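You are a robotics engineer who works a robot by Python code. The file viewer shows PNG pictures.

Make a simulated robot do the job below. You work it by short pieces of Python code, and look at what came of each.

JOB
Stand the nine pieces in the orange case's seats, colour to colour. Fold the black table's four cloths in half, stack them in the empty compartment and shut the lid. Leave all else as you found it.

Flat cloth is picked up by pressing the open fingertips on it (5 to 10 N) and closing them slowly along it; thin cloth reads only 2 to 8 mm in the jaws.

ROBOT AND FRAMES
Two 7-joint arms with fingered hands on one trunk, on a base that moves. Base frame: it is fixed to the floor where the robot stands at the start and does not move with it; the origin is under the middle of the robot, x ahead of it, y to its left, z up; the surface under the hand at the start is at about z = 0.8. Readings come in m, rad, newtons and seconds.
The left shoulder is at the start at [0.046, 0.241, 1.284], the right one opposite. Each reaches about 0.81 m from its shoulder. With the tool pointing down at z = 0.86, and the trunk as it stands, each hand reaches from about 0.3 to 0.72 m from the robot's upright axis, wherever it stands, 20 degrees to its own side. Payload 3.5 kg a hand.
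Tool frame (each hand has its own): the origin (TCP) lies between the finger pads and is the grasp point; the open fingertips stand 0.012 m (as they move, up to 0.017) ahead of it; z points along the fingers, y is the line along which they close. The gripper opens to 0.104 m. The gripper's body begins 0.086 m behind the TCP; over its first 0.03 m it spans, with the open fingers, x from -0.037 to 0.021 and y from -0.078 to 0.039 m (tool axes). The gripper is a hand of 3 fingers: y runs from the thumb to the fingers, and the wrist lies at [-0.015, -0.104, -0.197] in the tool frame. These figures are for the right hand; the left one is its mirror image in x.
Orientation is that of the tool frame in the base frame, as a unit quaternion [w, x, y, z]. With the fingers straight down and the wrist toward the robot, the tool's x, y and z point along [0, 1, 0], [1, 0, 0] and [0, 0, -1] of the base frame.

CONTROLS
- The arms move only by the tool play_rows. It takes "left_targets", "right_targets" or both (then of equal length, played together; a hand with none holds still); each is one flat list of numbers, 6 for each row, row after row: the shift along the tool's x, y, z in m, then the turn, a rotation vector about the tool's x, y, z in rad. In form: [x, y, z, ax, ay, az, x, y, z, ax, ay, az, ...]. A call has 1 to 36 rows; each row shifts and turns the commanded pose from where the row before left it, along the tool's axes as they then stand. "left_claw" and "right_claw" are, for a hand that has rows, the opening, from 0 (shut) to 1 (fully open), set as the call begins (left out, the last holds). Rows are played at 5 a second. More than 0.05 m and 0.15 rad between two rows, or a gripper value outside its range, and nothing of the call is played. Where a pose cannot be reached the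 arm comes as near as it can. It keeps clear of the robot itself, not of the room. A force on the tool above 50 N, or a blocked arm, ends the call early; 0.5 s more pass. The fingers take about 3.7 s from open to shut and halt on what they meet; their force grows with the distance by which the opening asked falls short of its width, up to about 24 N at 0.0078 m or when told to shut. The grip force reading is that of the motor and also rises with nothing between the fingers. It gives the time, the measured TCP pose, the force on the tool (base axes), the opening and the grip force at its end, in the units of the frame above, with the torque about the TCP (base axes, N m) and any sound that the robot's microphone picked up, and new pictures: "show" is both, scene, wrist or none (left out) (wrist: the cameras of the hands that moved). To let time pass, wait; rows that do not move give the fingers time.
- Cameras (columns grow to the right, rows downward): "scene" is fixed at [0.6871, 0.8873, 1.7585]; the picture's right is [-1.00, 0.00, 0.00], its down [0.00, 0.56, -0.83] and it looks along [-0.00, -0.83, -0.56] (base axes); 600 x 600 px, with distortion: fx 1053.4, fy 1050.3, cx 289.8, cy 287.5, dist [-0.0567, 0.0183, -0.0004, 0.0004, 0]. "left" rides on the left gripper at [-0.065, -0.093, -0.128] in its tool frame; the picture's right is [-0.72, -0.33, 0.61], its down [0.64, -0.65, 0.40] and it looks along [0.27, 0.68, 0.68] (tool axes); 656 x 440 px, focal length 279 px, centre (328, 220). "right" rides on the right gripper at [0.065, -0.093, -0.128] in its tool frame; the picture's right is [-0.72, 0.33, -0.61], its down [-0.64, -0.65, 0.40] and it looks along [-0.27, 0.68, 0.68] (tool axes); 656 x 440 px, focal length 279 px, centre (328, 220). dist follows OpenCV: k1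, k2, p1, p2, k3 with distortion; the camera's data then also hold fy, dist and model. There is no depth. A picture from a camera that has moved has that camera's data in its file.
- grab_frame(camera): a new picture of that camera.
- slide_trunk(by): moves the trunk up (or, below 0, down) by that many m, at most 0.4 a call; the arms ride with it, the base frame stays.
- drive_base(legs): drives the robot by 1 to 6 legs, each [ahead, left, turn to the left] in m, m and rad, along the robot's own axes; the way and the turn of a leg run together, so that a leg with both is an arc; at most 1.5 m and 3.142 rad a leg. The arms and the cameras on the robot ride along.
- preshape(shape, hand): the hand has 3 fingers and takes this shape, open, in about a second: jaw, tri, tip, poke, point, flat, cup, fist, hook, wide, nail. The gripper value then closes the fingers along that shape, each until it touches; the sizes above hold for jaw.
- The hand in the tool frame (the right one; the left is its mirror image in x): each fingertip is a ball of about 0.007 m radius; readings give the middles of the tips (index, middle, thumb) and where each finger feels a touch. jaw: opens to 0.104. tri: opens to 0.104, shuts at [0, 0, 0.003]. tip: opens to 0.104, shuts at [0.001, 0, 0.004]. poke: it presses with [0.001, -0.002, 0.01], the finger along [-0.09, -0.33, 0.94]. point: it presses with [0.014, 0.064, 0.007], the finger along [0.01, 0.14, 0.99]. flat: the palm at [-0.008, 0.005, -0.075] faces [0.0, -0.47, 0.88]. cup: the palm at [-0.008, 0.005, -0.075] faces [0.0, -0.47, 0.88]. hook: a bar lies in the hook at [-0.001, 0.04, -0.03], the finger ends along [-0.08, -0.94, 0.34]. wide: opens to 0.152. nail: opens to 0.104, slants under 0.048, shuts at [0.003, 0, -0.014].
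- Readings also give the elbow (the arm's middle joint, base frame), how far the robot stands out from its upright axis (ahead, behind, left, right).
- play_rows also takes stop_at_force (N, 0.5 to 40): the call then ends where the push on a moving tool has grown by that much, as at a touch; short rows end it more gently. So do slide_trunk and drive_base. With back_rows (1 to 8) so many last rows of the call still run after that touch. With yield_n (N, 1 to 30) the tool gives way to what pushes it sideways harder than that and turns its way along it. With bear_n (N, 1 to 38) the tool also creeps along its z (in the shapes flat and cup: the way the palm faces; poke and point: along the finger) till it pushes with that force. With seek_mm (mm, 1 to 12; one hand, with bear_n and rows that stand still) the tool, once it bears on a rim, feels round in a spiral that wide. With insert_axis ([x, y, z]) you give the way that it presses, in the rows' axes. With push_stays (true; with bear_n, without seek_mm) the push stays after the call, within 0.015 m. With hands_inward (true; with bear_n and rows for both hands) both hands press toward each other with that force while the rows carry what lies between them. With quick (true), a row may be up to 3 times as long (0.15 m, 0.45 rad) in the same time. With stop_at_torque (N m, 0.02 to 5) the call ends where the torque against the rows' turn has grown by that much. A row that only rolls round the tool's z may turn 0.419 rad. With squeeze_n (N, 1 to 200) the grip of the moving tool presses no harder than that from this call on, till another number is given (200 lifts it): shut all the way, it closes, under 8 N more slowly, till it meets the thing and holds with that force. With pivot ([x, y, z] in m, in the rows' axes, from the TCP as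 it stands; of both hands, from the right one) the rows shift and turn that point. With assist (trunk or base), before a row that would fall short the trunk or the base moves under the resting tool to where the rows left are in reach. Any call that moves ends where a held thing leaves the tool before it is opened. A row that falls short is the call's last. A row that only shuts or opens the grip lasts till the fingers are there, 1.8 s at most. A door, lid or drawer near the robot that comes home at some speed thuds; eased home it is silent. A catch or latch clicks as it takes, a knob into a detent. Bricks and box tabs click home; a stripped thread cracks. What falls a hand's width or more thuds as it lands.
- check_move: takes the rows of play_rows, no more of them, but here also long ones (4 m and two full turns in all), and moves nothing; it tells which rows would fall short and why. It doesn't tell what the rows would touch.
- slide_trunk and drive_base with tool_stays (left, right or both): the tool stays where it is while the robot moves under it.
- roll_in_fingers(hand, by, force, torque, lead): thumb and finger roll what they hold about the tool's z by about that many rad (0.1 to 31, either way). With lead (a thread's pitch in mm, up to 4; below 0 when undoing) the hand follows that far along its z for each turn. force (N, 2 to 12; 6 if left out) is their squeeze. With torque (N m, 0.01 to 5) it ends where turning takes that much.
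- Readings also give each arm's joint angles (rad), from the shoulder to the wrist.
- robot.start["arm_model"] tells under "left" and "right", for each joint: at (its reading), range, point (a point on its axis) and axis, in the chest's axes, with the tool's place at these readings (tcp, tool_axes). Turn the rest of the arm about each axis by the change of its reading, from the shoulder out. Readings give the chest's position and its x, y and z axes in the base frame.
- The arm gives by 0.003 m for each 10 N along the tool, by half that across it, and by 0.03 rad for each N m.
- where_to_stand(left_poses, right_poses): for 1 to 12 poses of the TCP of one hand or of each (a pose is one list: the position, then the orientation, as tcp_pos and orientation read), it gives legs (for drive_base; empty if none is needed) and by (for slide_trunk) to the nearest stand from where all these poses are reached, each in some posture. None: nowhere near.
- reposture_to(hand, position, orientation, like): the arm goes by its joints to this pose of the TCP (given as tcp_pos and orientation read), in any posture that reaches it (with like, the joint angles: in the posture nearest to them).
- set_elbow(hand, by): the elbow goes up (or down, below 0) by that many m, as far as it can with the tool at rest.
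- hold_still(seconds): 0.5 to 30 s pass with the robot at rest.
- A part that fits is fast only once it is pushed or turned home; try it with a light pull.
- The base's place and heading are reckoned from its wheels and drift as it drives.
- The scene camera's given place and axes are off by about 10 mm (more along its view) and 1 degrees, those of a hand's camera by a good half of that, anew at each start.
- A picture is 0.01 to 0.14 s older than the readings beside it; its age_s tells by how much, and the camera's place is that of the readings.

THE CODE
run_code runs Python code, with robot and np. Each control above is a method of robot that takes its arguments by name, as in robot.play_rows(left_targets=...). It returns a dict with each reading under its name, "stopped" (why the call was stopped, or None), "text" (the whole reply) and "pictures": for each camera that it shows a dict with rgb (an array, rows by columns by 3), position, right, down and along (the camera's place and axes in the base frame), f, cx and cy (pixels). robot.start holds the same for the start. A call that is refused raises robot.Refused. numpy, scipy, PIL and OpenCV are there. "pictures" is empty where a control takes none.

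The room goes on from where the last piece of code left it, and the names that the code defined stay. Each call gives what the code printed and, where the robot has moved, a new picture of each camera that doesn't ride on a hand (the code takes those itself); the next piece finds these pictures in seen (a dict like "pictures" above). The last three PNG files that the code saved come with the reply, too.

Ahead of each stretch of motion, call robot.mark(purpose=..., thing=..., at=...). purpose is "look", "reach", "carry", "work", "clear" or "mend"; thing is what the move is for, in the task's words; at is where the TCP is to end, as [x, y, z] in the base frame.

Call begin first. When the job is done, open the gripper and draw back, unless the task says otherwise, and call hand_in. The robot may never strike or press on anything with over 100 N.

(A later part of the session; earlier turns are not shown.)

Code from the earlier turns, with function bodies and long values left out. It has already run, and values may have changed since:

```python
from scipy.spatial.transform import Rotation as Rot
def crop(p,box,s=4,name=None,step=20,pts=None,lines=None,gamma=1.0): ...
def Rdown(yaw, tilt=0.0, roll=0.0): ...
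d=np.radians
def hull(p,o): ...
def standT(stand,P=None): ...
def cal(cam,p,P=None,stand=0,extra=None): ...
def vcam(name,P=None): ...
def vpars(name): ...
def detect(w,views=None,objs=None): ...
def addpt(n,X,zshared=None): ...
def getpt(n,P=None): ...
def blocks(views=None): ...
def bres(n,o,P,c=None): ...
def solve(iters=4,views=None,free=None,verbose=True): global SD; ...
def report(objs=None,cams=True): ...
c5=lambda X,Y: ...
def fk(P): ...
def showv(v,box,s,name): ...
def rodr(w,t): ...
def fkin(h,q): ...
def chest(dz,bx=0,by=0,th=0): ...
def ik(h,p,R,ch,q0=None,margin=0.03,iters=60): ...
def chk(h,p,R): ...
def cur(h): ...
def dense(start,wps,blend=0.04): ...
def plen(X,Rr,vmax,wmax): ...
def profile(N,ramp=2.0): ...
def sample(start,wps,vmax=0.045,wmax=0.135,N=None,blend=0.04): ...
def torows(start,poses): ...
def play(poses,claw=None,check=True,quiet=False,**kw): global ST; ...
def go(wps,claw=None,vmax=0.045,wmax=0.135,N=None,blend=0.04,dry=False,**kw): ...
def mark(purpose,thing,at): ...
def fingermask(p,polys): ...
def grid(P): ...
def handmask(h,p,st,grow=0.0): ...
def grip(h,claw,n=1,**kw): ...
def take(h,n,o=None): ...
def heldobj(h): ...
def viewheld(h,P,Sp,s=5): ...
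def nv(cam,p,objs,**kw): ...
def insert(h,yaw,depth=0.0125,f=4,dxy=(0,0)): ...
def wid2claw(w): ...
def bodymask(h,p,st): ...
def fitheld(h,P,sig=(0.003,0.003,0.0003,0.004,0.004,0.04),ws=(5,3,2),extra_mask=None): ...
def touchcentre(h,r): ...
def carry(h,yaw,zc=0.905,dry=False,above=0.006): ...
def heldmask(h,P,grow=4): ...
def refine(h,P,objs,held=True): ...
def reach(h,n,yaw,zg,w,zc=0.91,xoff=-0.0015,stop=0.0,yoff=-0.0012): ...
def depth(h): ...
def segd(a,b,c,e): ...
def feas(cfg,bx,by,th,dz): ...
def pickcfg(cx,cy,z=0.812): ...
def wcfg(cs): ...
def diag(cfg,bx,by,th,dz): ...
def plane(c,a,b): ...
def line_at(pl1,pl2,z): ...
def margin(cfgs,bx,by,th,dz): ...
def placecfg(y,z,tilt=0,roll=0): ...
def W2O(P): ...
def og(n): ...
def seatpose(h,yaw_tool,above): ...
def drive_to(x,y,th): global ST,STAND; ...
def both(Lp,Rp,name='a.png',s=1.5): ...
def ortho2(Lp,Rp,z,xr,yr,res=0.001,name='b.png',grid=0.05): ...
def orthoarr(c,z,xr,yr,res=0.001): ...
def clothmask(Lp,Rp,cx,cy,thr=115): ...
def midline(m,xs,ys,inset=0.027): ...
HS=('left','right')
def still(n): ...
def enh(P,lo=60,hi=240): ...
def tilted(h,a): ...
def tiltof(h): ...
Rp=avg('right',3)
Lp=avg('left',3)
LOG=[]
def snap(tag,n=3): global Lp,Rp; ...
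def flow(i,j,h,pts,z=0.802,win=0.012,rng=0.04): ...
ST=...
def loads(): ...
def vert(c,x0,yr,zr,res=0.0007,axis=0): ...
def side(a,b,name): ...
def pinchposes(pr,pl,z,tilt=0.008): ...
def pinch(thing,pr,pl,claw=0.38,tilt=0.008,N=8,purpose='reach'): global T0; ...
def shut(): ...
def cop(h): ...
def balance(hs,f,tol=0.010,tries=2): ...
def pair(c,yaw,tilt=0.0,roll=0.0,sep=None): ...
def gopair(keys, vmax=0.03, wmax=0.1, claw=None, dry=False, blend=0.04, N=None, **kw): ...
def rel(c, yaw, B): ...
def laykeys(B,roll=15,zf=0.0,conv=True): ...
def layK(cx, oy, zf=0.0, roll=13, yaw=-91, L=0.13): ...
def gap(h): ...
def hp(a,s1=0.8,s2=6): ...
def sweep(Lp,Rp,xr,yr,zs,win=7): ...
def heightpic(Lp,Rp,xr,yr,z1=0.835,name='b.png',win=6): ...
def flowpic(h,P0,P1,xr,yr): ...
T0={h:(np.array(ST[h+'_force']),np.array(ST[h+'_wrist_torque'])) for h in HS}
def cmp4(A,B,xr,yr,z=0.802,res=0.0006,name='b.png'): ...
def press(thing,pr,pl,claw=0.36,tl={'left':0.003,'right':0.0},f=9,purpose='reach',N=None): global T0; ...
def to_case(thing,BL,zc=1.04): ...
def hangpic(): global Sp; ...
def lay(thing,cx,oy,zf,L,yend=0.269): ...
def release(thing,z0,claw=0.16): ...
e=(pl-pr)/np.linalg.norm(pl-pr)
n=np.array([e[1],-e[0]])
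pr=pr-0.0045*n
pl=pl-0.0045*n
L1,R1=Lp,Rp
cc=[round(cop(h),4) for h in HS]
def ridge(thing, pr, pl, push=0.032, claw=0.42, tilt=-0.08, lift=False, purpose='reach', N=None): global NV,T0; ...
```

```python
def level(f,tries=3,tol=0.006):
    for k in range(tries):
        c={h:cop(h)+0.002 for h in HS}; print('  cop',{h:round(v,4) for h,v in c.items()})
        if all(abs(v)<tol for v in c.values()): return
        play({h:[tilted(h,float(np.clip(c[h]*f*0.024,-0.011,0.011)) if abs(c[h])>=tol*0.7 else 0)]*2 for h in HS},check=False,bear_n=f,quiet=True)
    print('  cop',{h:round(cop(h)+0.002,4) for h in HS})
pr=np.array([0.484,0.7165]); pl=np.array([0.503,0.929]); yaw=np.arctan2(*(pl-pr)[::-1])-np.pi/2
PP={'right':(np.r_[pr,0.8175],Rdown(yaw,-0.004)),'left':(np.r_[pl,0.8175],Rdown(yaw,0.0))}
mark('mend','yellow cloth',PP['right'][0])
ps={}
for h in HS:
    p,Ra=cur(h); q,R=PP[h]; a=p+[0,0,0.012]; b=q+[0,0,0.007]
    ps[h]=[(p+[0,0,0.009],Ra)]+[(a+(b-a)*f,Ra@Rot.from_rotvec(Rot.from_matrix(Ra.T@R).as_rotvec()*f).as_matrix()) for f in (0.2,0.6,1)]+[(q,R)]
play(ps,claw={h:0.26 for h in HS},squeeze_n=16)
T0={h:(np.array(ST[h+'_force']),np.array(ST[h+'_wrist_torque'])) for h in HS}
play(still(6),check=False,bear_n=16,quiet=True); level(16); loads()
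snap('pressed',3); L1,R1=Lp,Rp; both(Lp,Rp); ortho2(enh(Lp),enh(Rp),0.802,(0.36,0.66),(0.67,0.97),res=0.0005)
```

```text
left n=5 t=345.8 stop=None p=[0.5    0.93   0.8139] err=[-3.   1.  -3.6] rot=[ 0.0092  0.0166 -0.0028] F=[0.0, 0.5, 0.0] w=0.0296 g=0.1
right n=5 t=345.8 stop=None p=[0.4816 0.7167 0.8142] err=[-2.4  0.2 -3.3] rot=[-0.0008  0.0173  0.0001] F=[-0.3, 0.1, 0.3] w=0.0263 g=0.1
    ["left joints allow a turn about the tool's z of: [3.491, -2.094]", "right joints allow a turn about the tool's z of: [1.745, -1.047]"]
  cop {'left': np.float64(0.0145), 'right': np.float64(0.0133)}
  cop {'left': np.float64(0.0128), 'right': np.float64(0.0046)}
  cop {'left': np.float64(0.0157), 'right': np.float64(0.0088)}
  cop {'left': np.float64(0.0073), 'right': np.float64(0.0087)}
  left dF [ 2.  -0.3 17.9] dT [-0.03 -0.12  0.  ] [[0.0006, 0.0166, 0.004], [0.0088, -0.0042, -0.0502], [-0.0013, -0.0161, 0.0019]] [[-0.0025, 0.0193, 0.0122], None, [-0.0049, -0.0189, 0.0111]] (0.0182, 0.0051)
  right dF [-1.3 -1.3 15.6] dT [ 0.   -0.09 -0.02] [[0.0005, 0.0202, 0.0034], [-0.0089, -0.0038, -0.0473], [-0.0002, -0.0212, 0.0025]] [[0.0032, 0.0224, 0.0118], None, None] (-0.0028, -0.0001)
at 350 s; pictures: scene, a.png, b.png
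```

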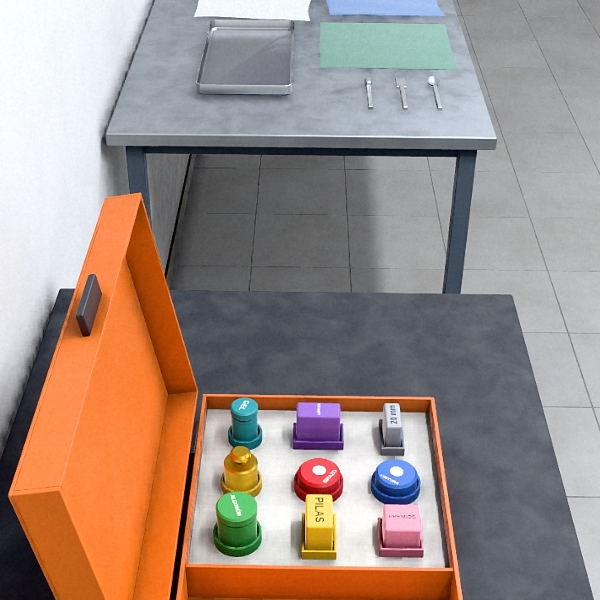

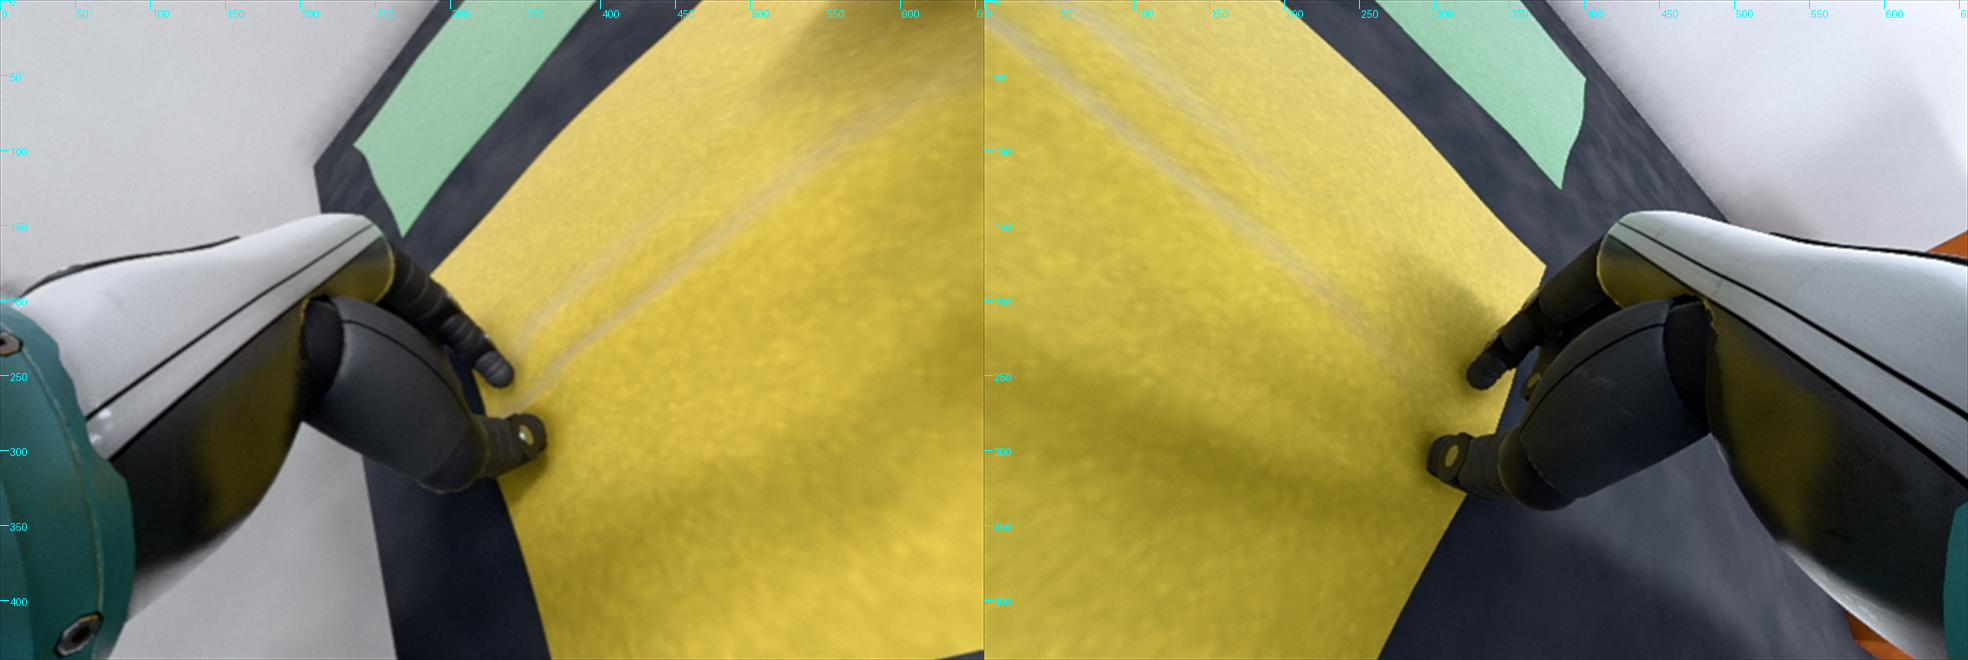

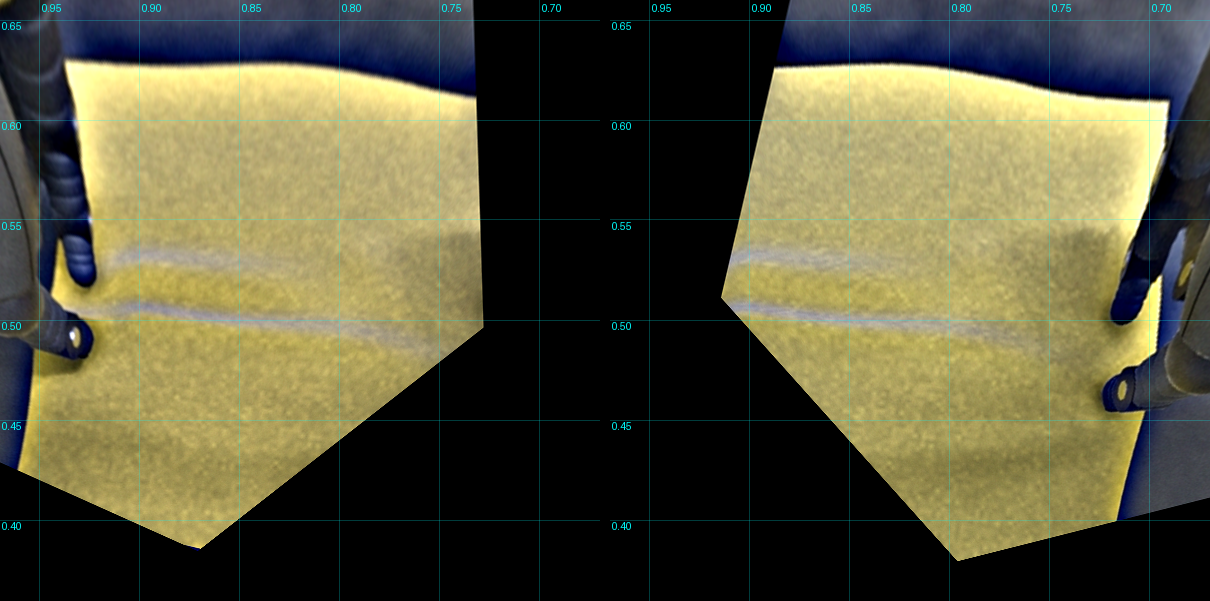

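```python
mark('work','yellow cloth',cur('right')[0])
play(still(5),claw={h:0 for h in HS},check=False,bear_n=16,squeeze_n=16); loads(); print([gap(h) for h in HS])
play(still(3),check=False,bear_n=3,squeeze_n=6,quiet=True); print([gap(h) for h in HS],ST['stopped'])
snap('closed',3); both(Lp,Rp); cmp4((L1,R1),(Lp,Rp),(0.37,0.65),(0.67,0.97))
```

```text
left n=5 t=353.2 stop=None p=[0.5042 0.9298 0.8106] err=[ 1.1  0.4 -1. ] rot=[-0.0044 -0.004   0.0014] F=[4.1, 0.9, 16.6] w=0.0151 g=16.0
right n=5 t=353.2 stop=None p=[0.4808 0.7196 0.8113] err=[-0.8  2.6 -1. ] rot=[0.0017 0.007  0.0028] F=[-1.1, 2.2, 15.7] w=0.0 g=15.6
    ['left_mean force: [4.58, 1.04, 16.09]', 'right_mean force: [-1.29, 0.47, 15.67]', 'right_touch: [-, -, [0.0007, -0.0182, 0.0125]]', "left joints allow a turn about the tool's z of: [3.491, -2.094]", "right joints allow a turn about the tool's z of: [1.745, -1.047]"]
  left dF [ 4.1  0.4 16.6] dT [ 0.04 -0.14  0.05] [[-0.0012, 0.0108, 0.0026], [0.0075, -0.0018, -0.0588], [-0.0011, -0.0048, 0.0005]] None (0.0226, 0.001)
  right dF [-0.8  2.1 15.4] dT [ 0.05  0.29 -0.02] [[0.0017, 0.0005, 0.0028], [-0.0094, -0.003, -0.0579], [-0.002, -0.0156, 0.0021]] [None, None, [0.0007, -0.0182, 0.0125]] (-0.01, 0.001)
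[0.0157, 0.0165]
[0.0155, 0.0144] None
at 355 s; pictures: scene, a.png, b.png
```

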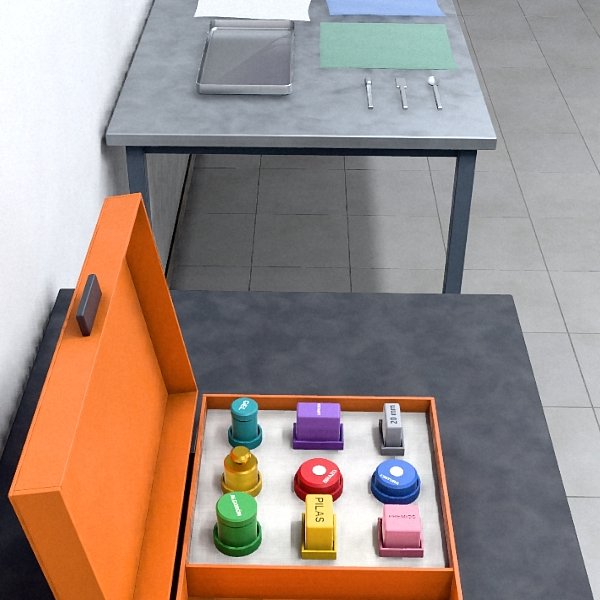

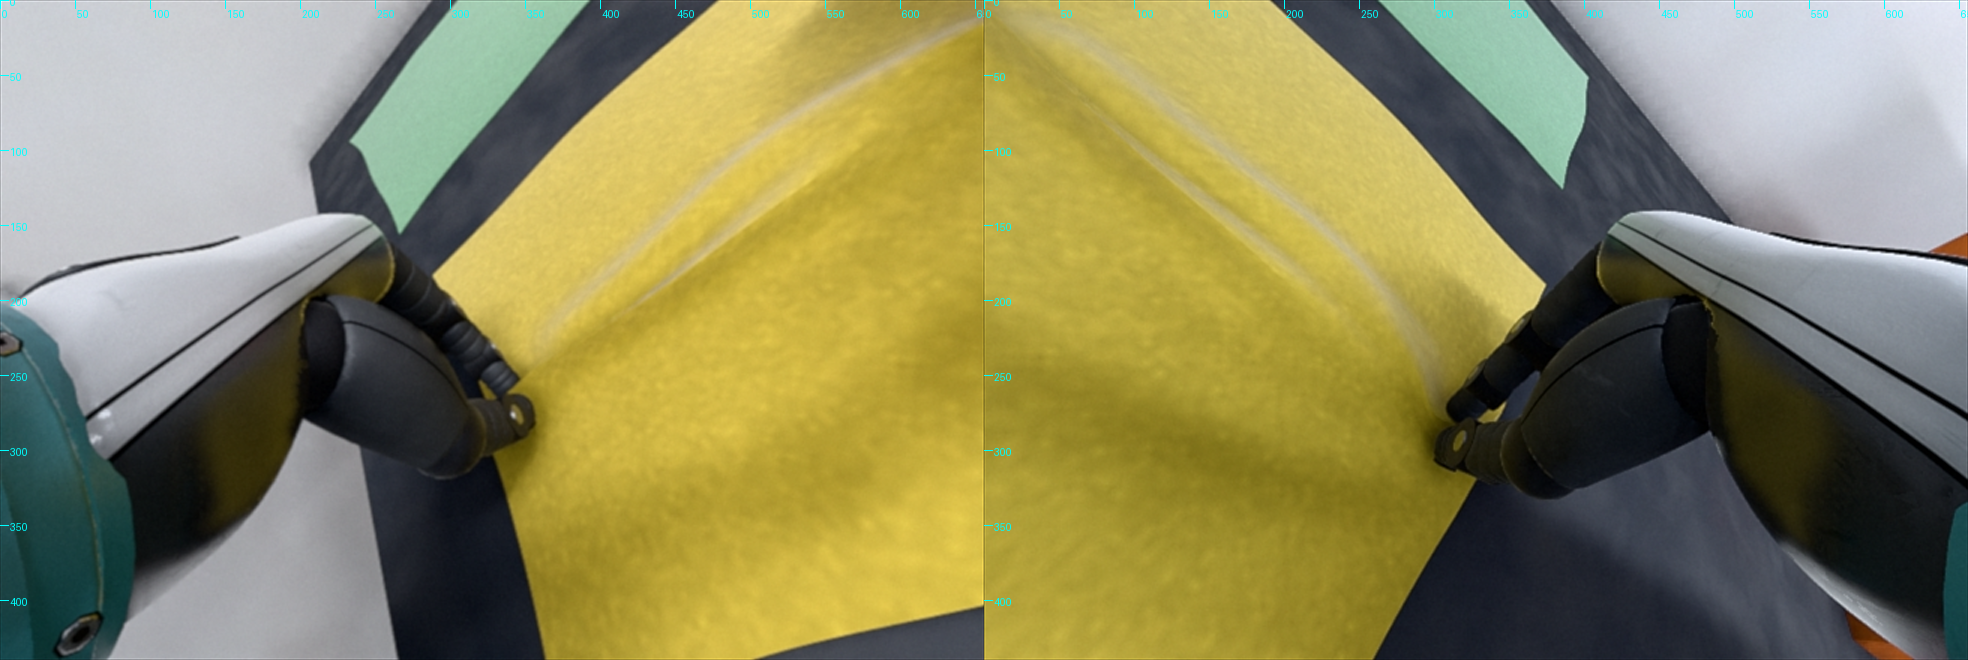

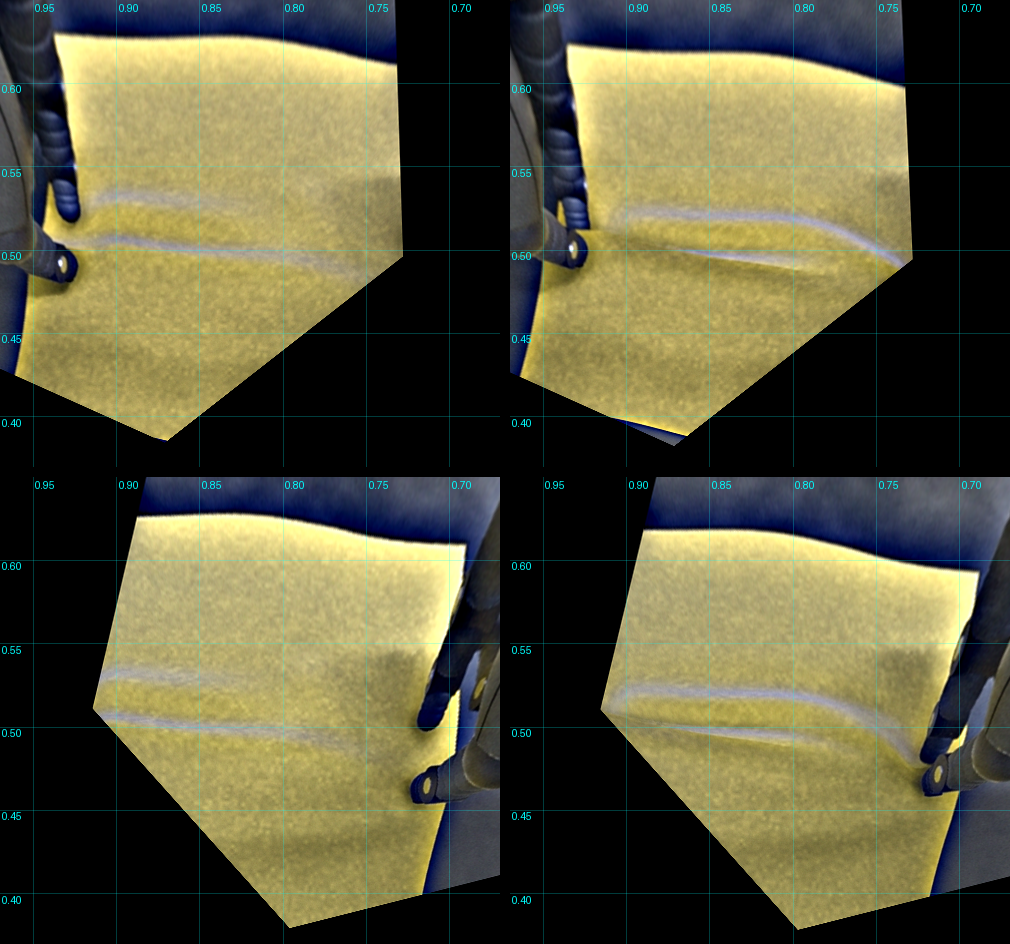

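```python
snap('closed',5)
side(crop(enh(Lp),(280,200,420,340),s=6),crop(enh(Rp),(240,210,380,350),s=6),'c.png')
print([ST[h+'_fingertips'] for h in HS],[ST[h+'_gripper_force'] for h in HS],[ST[h+'_force'] for h in HS])
```

```text
[[[-0.0014, 0.0089, 0.0039], [0.0075, -0.0018, -0.0588], [-0.0008, -0.0061, 0.0002]], [[0.0028, -0.0014, 0.0027], [-0.0085, -0.0027, -0.0591], [-0.0007, -0.0153, 0.0042]]] [6.4, 6.3] [[1.8, 0.0, 6.4], [0.9, 1.8, 4.0]]
at 355 s; pictures: c.png
```

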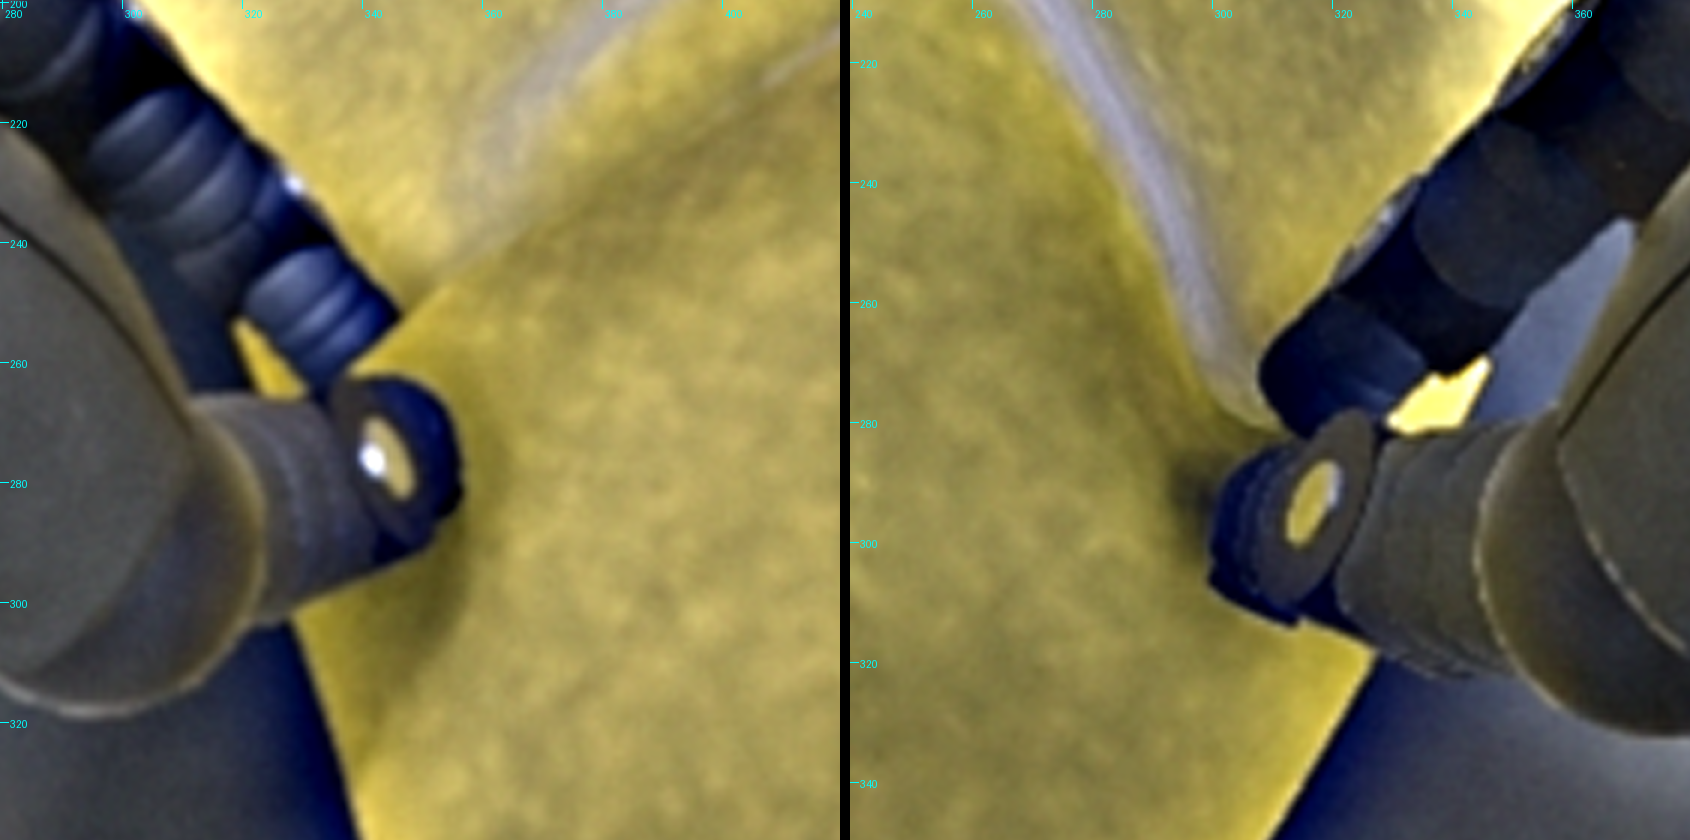

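```python
pl_,pr_=cur('left')[0],cur('right')[0]; e=pl_-pr_; SEP=float(np.linalg.norm(e[:2])); YAW=float(np.arctan2(e[1],e[0])-np.pi/2); C0=(pl_+pr_)/2; print(SEP,YAW,C0)
mark('work','yellow cloth',pr_+[0,0,0.03])
go({h:[(cur(h)[0]+[0,0,0.026],cur(h)[1])] for h in HS},vmax=0.011,squeeze_n=5.5)
print([gap(h) for h in HS],[ST[h+'_fingertips'] for h in HS])
snap('lifted',3); both(Lp,Rp); ortho2(enh(Lp),enh(Rp),0.802,(0.36,0.66),(0.67,0.97),res=0.0005)
```

```text
0.21285116866016965 -0.09457309563948213 [0.4911 0.8238 0.8119]
left n=4 t=356.5 stop=None p=[0.5004 0.9301 0.8344] err=[-0.8  0.3 -2.8] rot=[0.0003 0.0057 0.    ] F=[0.4, 0.3, -0.1] w=0.0107 g=5.8
right n=4 t=356.5 stop=None p=[0.4812 0.7167 0.8356] err=[ 0.1 -1.2 -3. ] rot=[-0.0027  0.003   0.    ] F=[0.3, 0.0, -0.4] w=0.0 g=5.5
    ["left joints allow a turn about the tool's z of: [3.665, -2.094]", "right joints allow a turn about the tool's z of: [1.745, -1.047]"]
[0.0154, 0.0138] [[[-0.0016, 0.0086, 0.0036], [0.0075, -0.0018, -0.0588], [-0.0003, -0.0066, 0.0013]], [[0.0017, -0.0012, 0.0032], [-0.0087, -0.0019, -0.0582], [-0.0017, -0.0146, 0.0028]]]
at 357 s; pictures: scene, a.png, b.png
```

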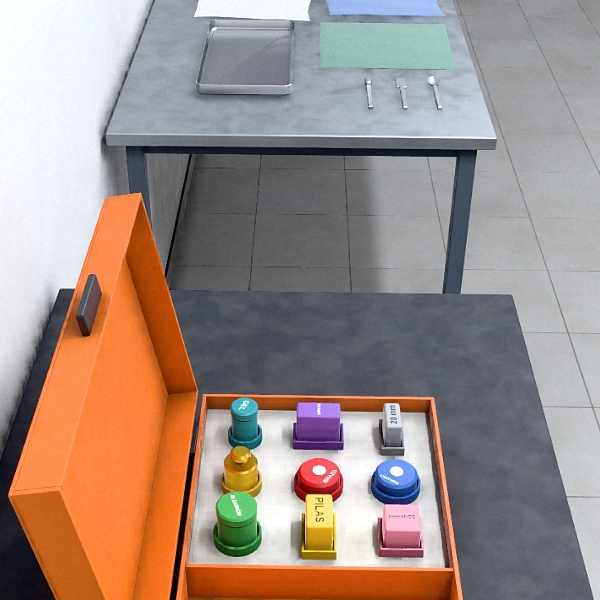

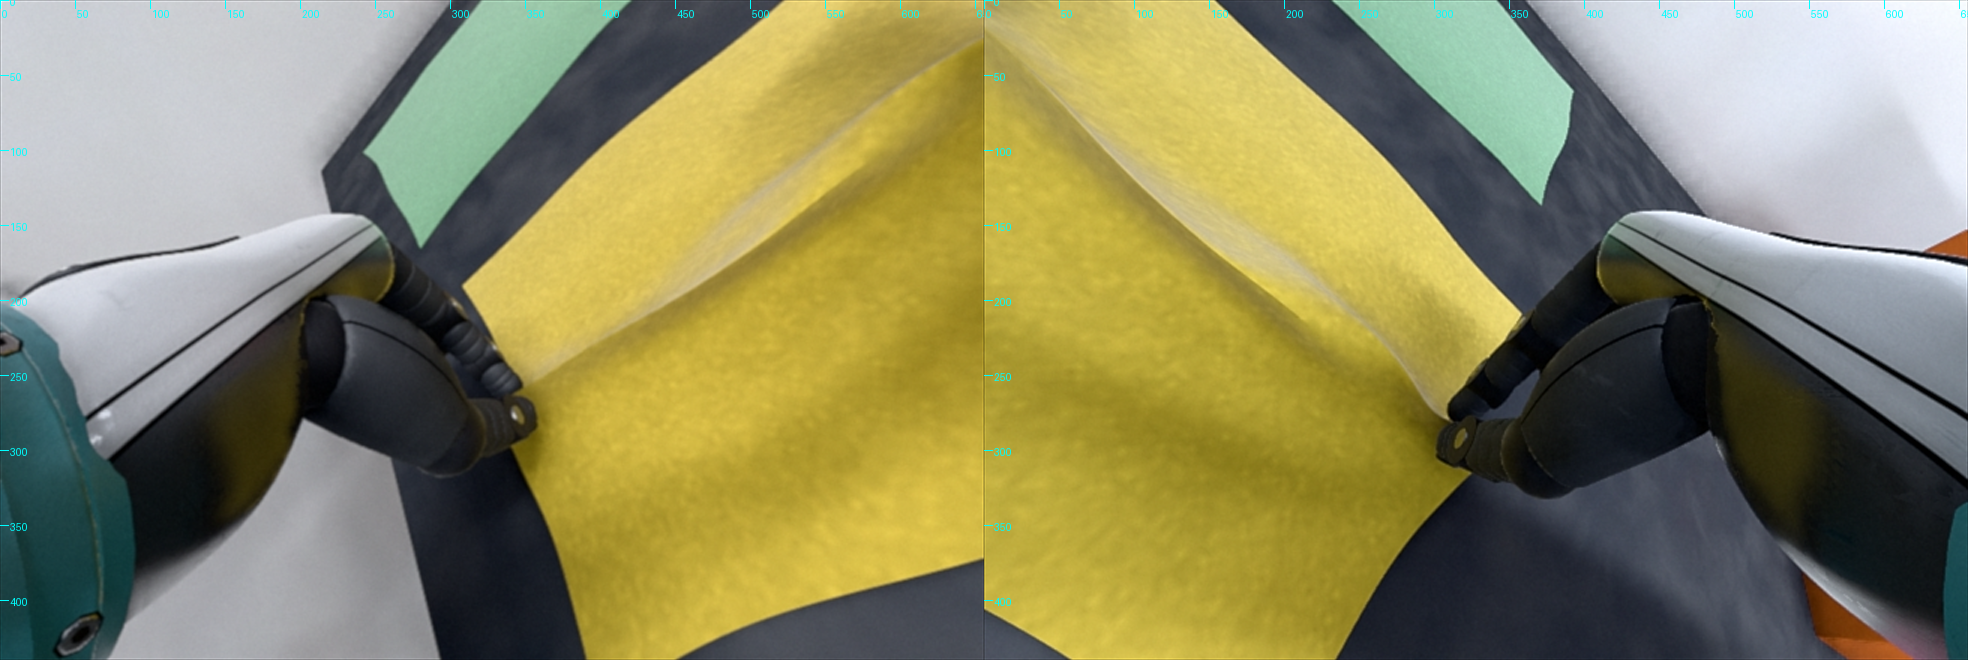

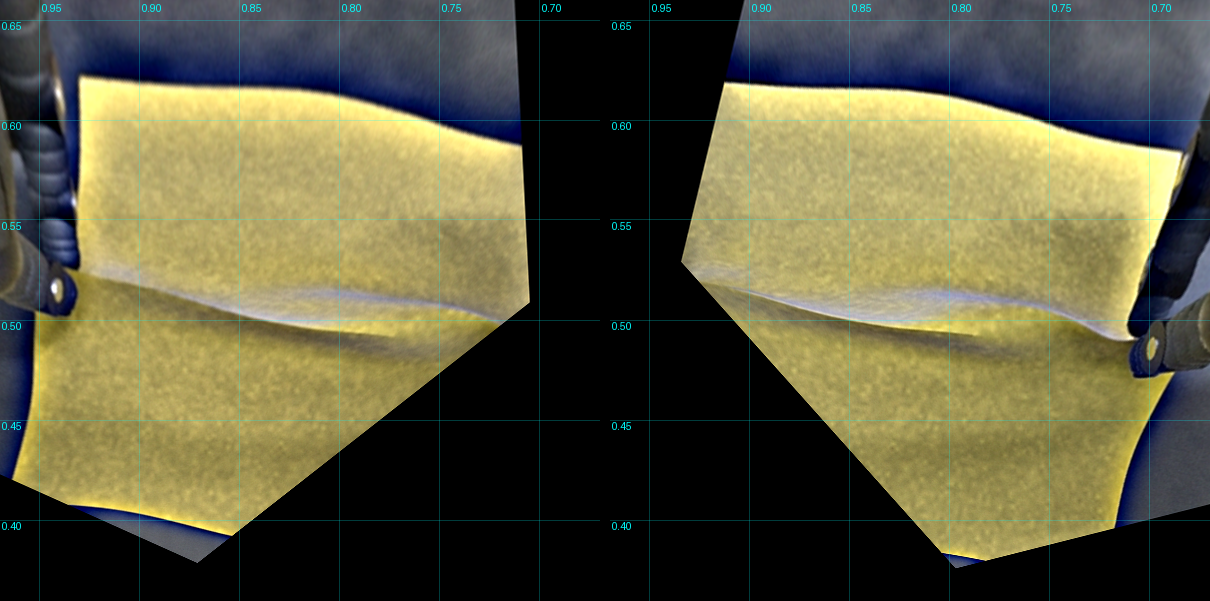

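```python
gopair([(C0+[0,0,0.078],YAW,0,0)],vmax=0.02)
print([gap(h) for h in HS])
snap('lifted',3); both(Lp,Rp); ortho2(enh(Lp),enh(Rp),0.802,(0.36,0.66),(0.65,1.0),res=0.0005)
```

```text
left n=5 t=361.9 stop=None p=[0.5008 0.9299 0.8896] err=[-0.4  0.1 -0.3] rot=[ 0.0042 -0.0016 -0.0045] F=[0.2, 0.5, 0.1] w=0.0107 g=5.4
right n=5 t=361.9 stop=None p=[0.4806 0.7181 0.8897] err=[-0.5  0.2 -0.2] rot=[-0.0013  0.0015 -0.003 ] F=[0.3, -0.1, -0.1] w=0.0 g=5.9
    ["left joints allow a turn about the tool's z of: [3.665, -2.094]", "right joints allow a turn about the tool's z of: [1.745, -4.014]"]
[0.0154, 0.0132]
at 362 s; pictures: scene, a.png, b.png
```

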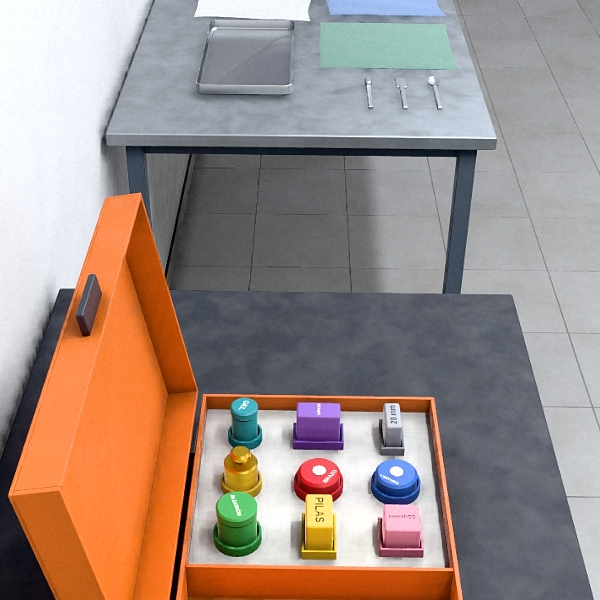

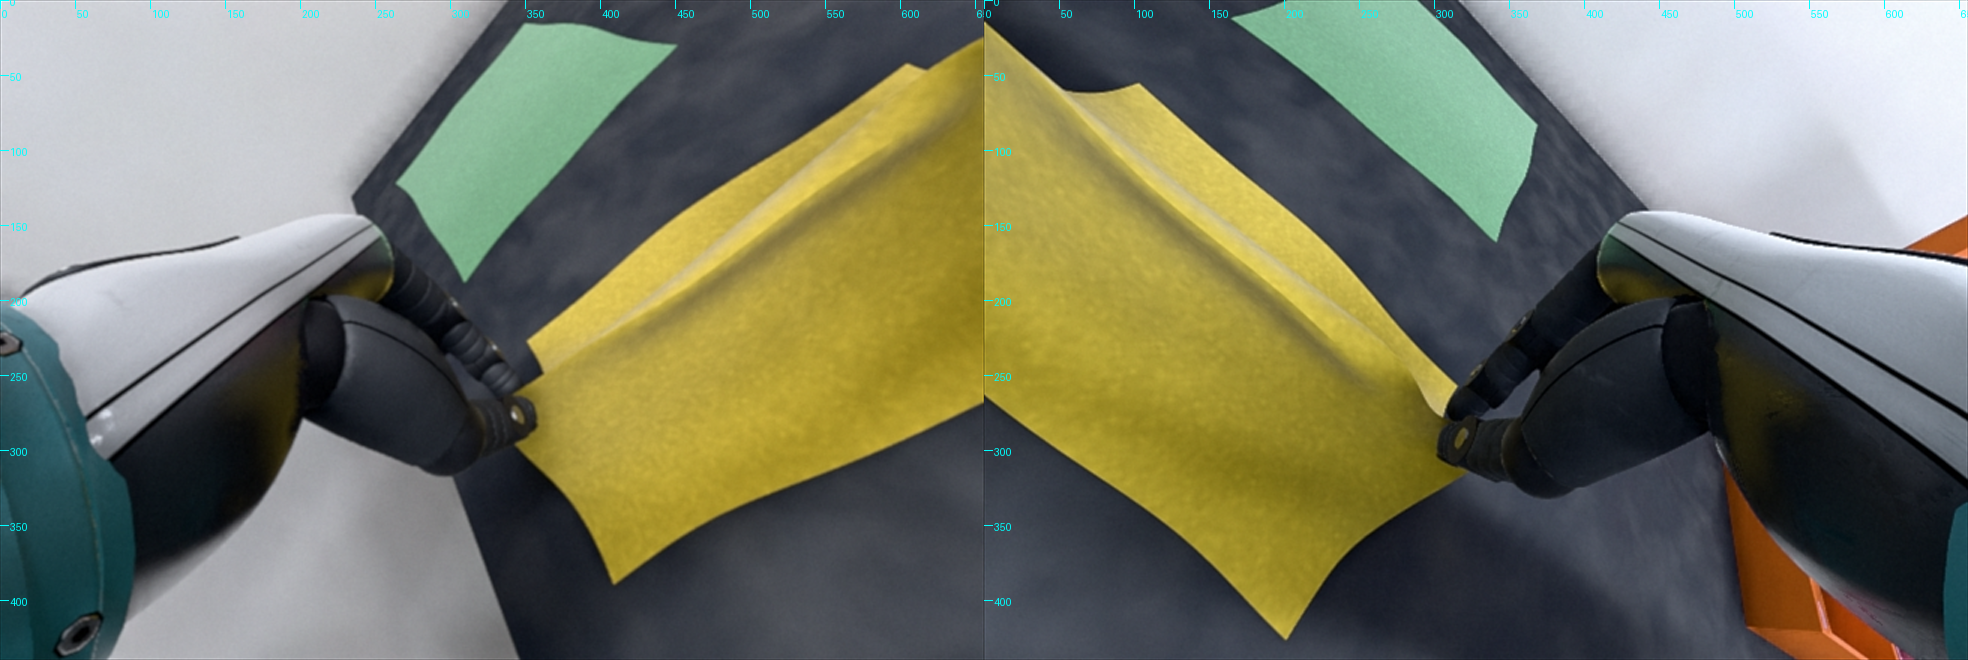

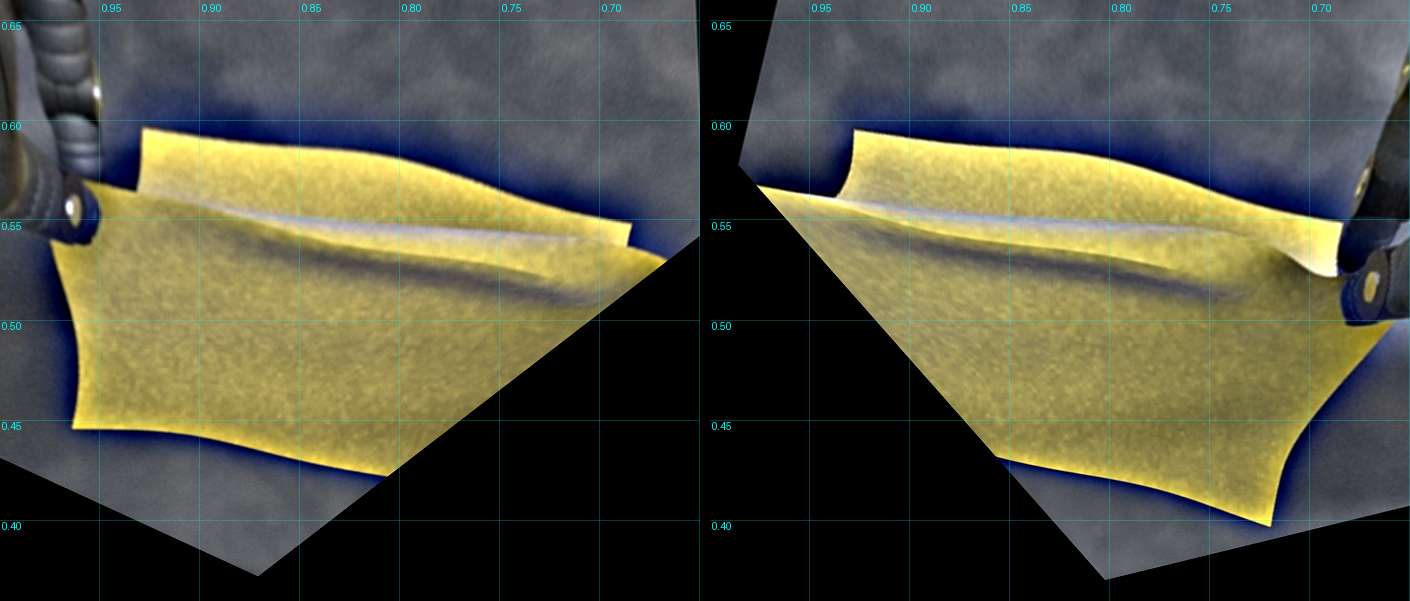

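```python
SEP=0.210
to_case('yellow cloth',(0.148,0.518,d(-42)),zc=1.045); hangpic()
```

```text
left n=12 t=365.1 stop=None p=[0.6211 0.9837 1.0444] err=[ 0.8566  0.1654 -0.6   ] rot=[-0.003  -0.0033  0.0067] F=[0.0, 0.2, 0.4] w=0.0106 g=5.2
right n=12 t=365.1 stop=None p=[0.4601 0.8452 1.0449] err=[-1.5167 -0.7207 -0.1   ] rot=[ 0.0044 -0.0048  0.0034] F=[-0.3, -0.6, 0.0] w=0.0 g=5.3
    ["left joints allow a turn about the tool's z of: [0.873, -2.094]", "right joints allow a turn about the tool's z of: [1.222, -4.887]"]
[0.0154, 0.0132]
t=367.8 stopped=None
 left: p=[0.7303 0.1819 1.0445] F=[0.3, 0.5, 0.2] w=0.0106 g=5.1 elbow=[0.67, 0.55, 1.146] q=[1.787, 0.597, -1.234, 1.386, 1.377, -1.251, -0.145]
 right: p=[0.5185 0.1927 1.0446] F=[-0.6, 0.0, 0.0] w=0.0 g=4.9 elbow=[0.257, 0.113, 1.27] q=[2.26, 0.003, -1.723, 1.679, 1.487, -1.766, 2.517]
[0.1436, 0.5102, -0.767] wanted (0.148, 0.518, np.float64(-0.733))
[0.0154, 0.0126] None
at 369 s; pictures: scene, a.png, b.png, c.png
```

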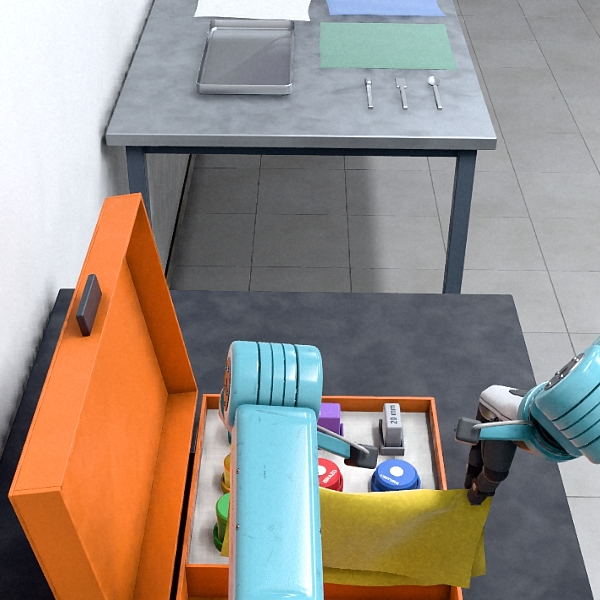

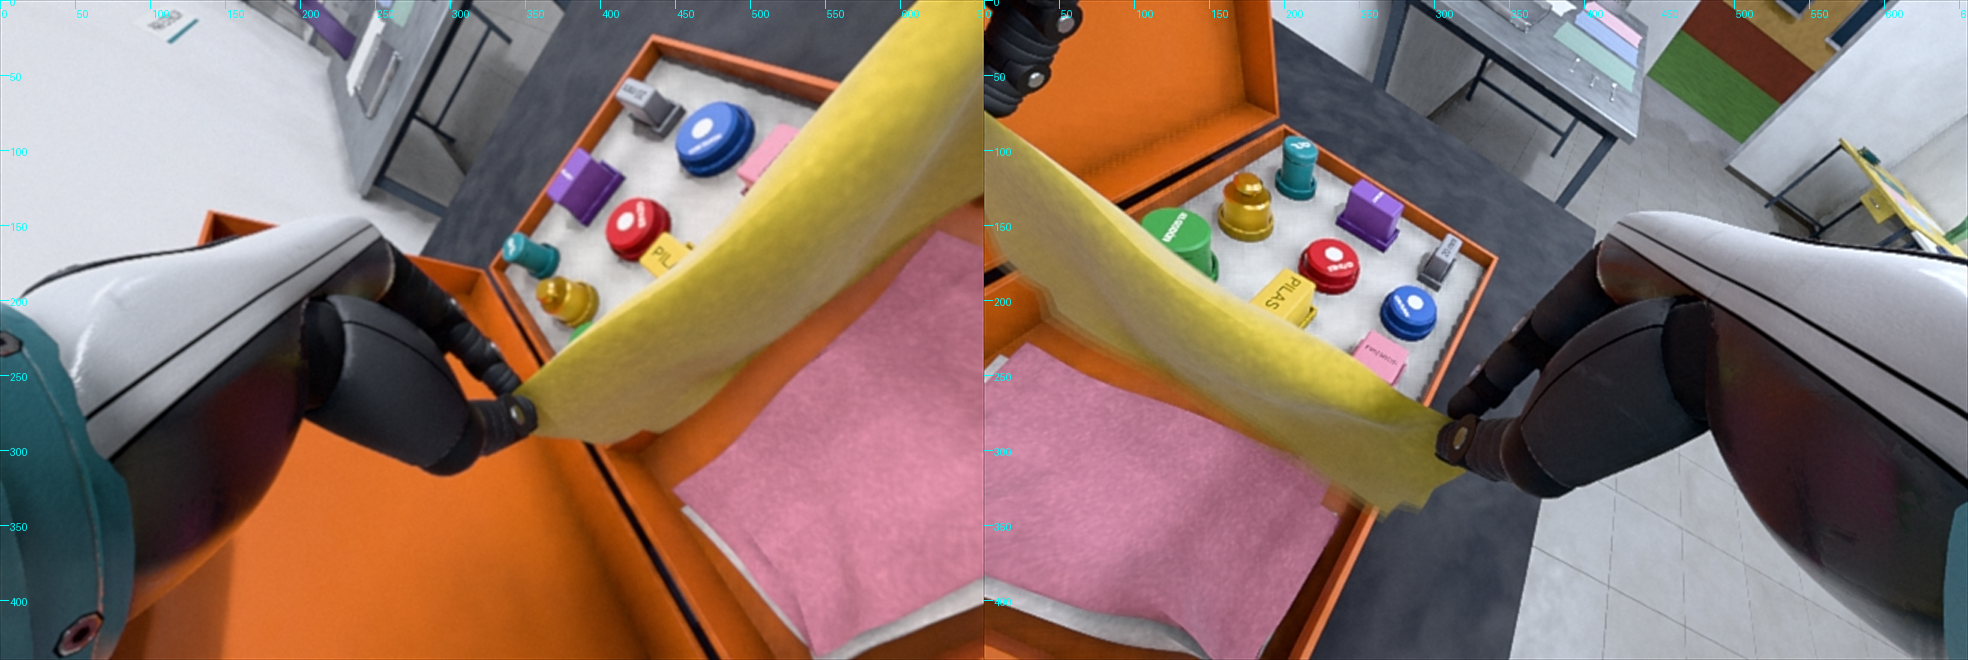

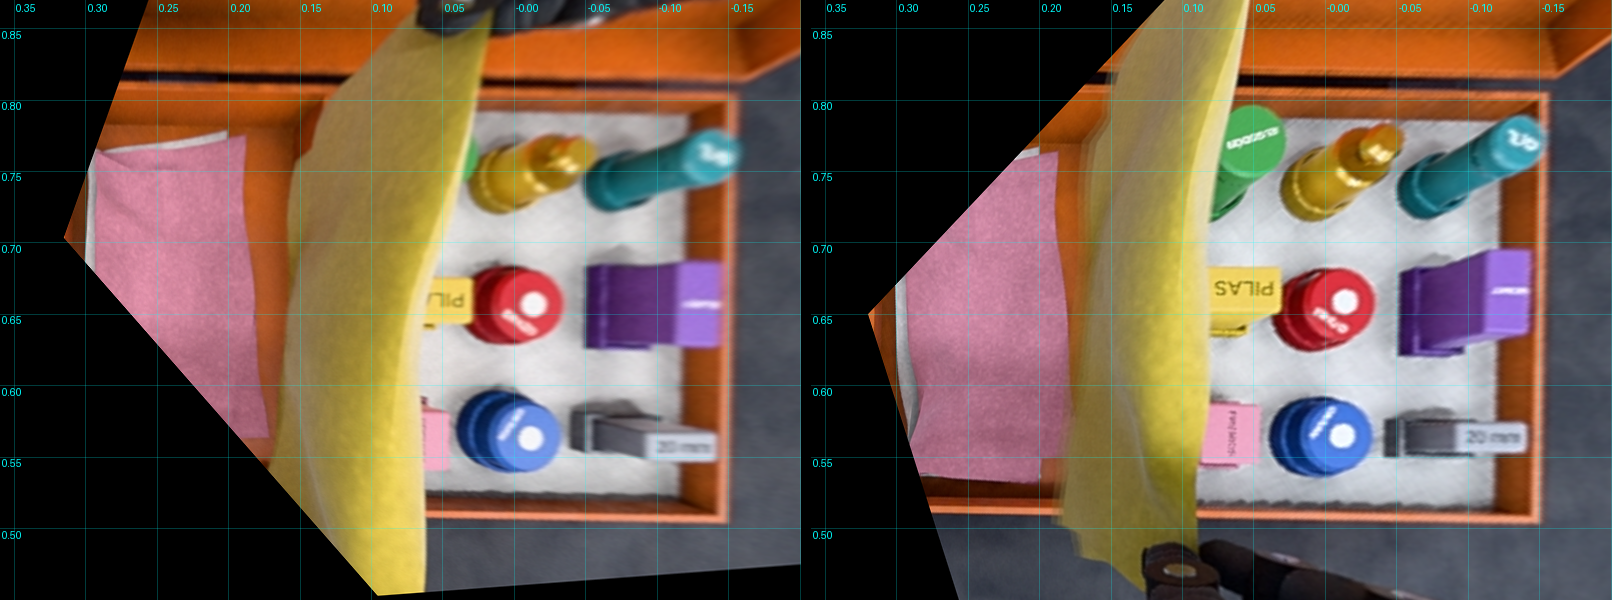

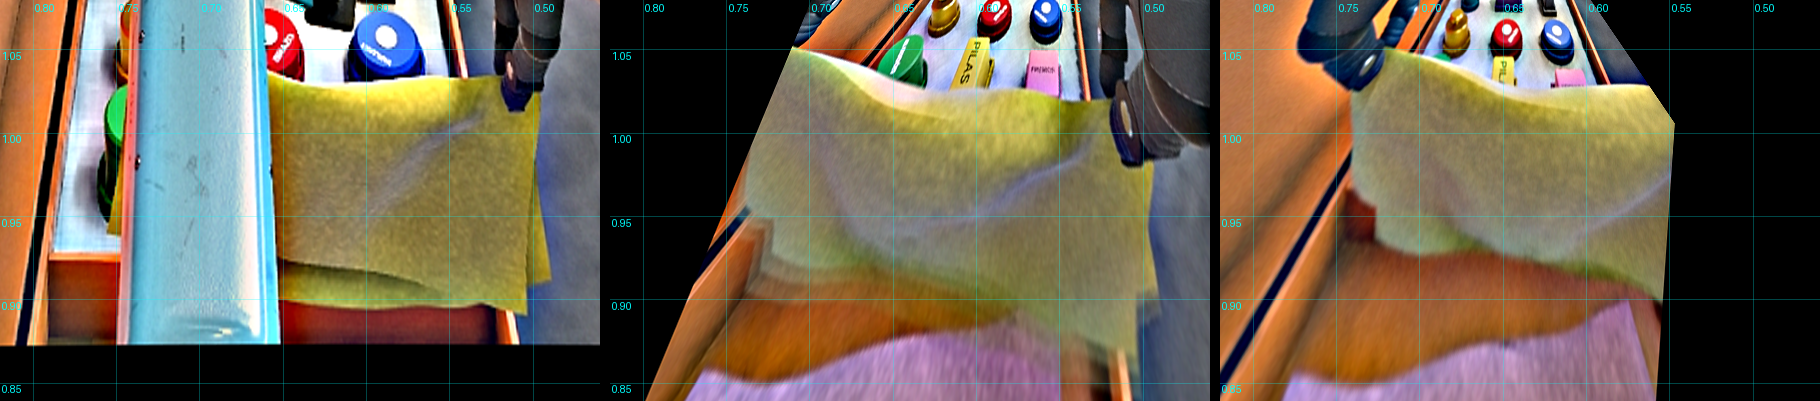

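```python
lay('yellow cloth',0.659,0.007,0.008,0.138,yend=0.266)
```

```text
13 every row is in reach

left n=13 t=376.5 stop=None p=[0.7641 0.2713 0.8344] err=[0.116  0.1325 0.4   ] rot=[ 0.0021  0.0032 -0.0004] F=[0.6, -0.2, -0.1] w=0.0106 g=5.4
right n=13 t=376.5 stop=None p=[0.5539 0.276  0.8351] err=[-0.116   1.1675  1.1   ] rot=[-0.0018 -0.0029 -0.0014] F=[-0.8, -0.4, 0.1] w=0.0 g=5.6
    ["left joints allow a turn about the tool's z of: [1.222, -1.222]", "right joints allow a turn about the tool's z of: [0.873, -4.189]"]
[0.0168, 0.0126]
at 377 s; pictures: scene, a.png, b.png
```

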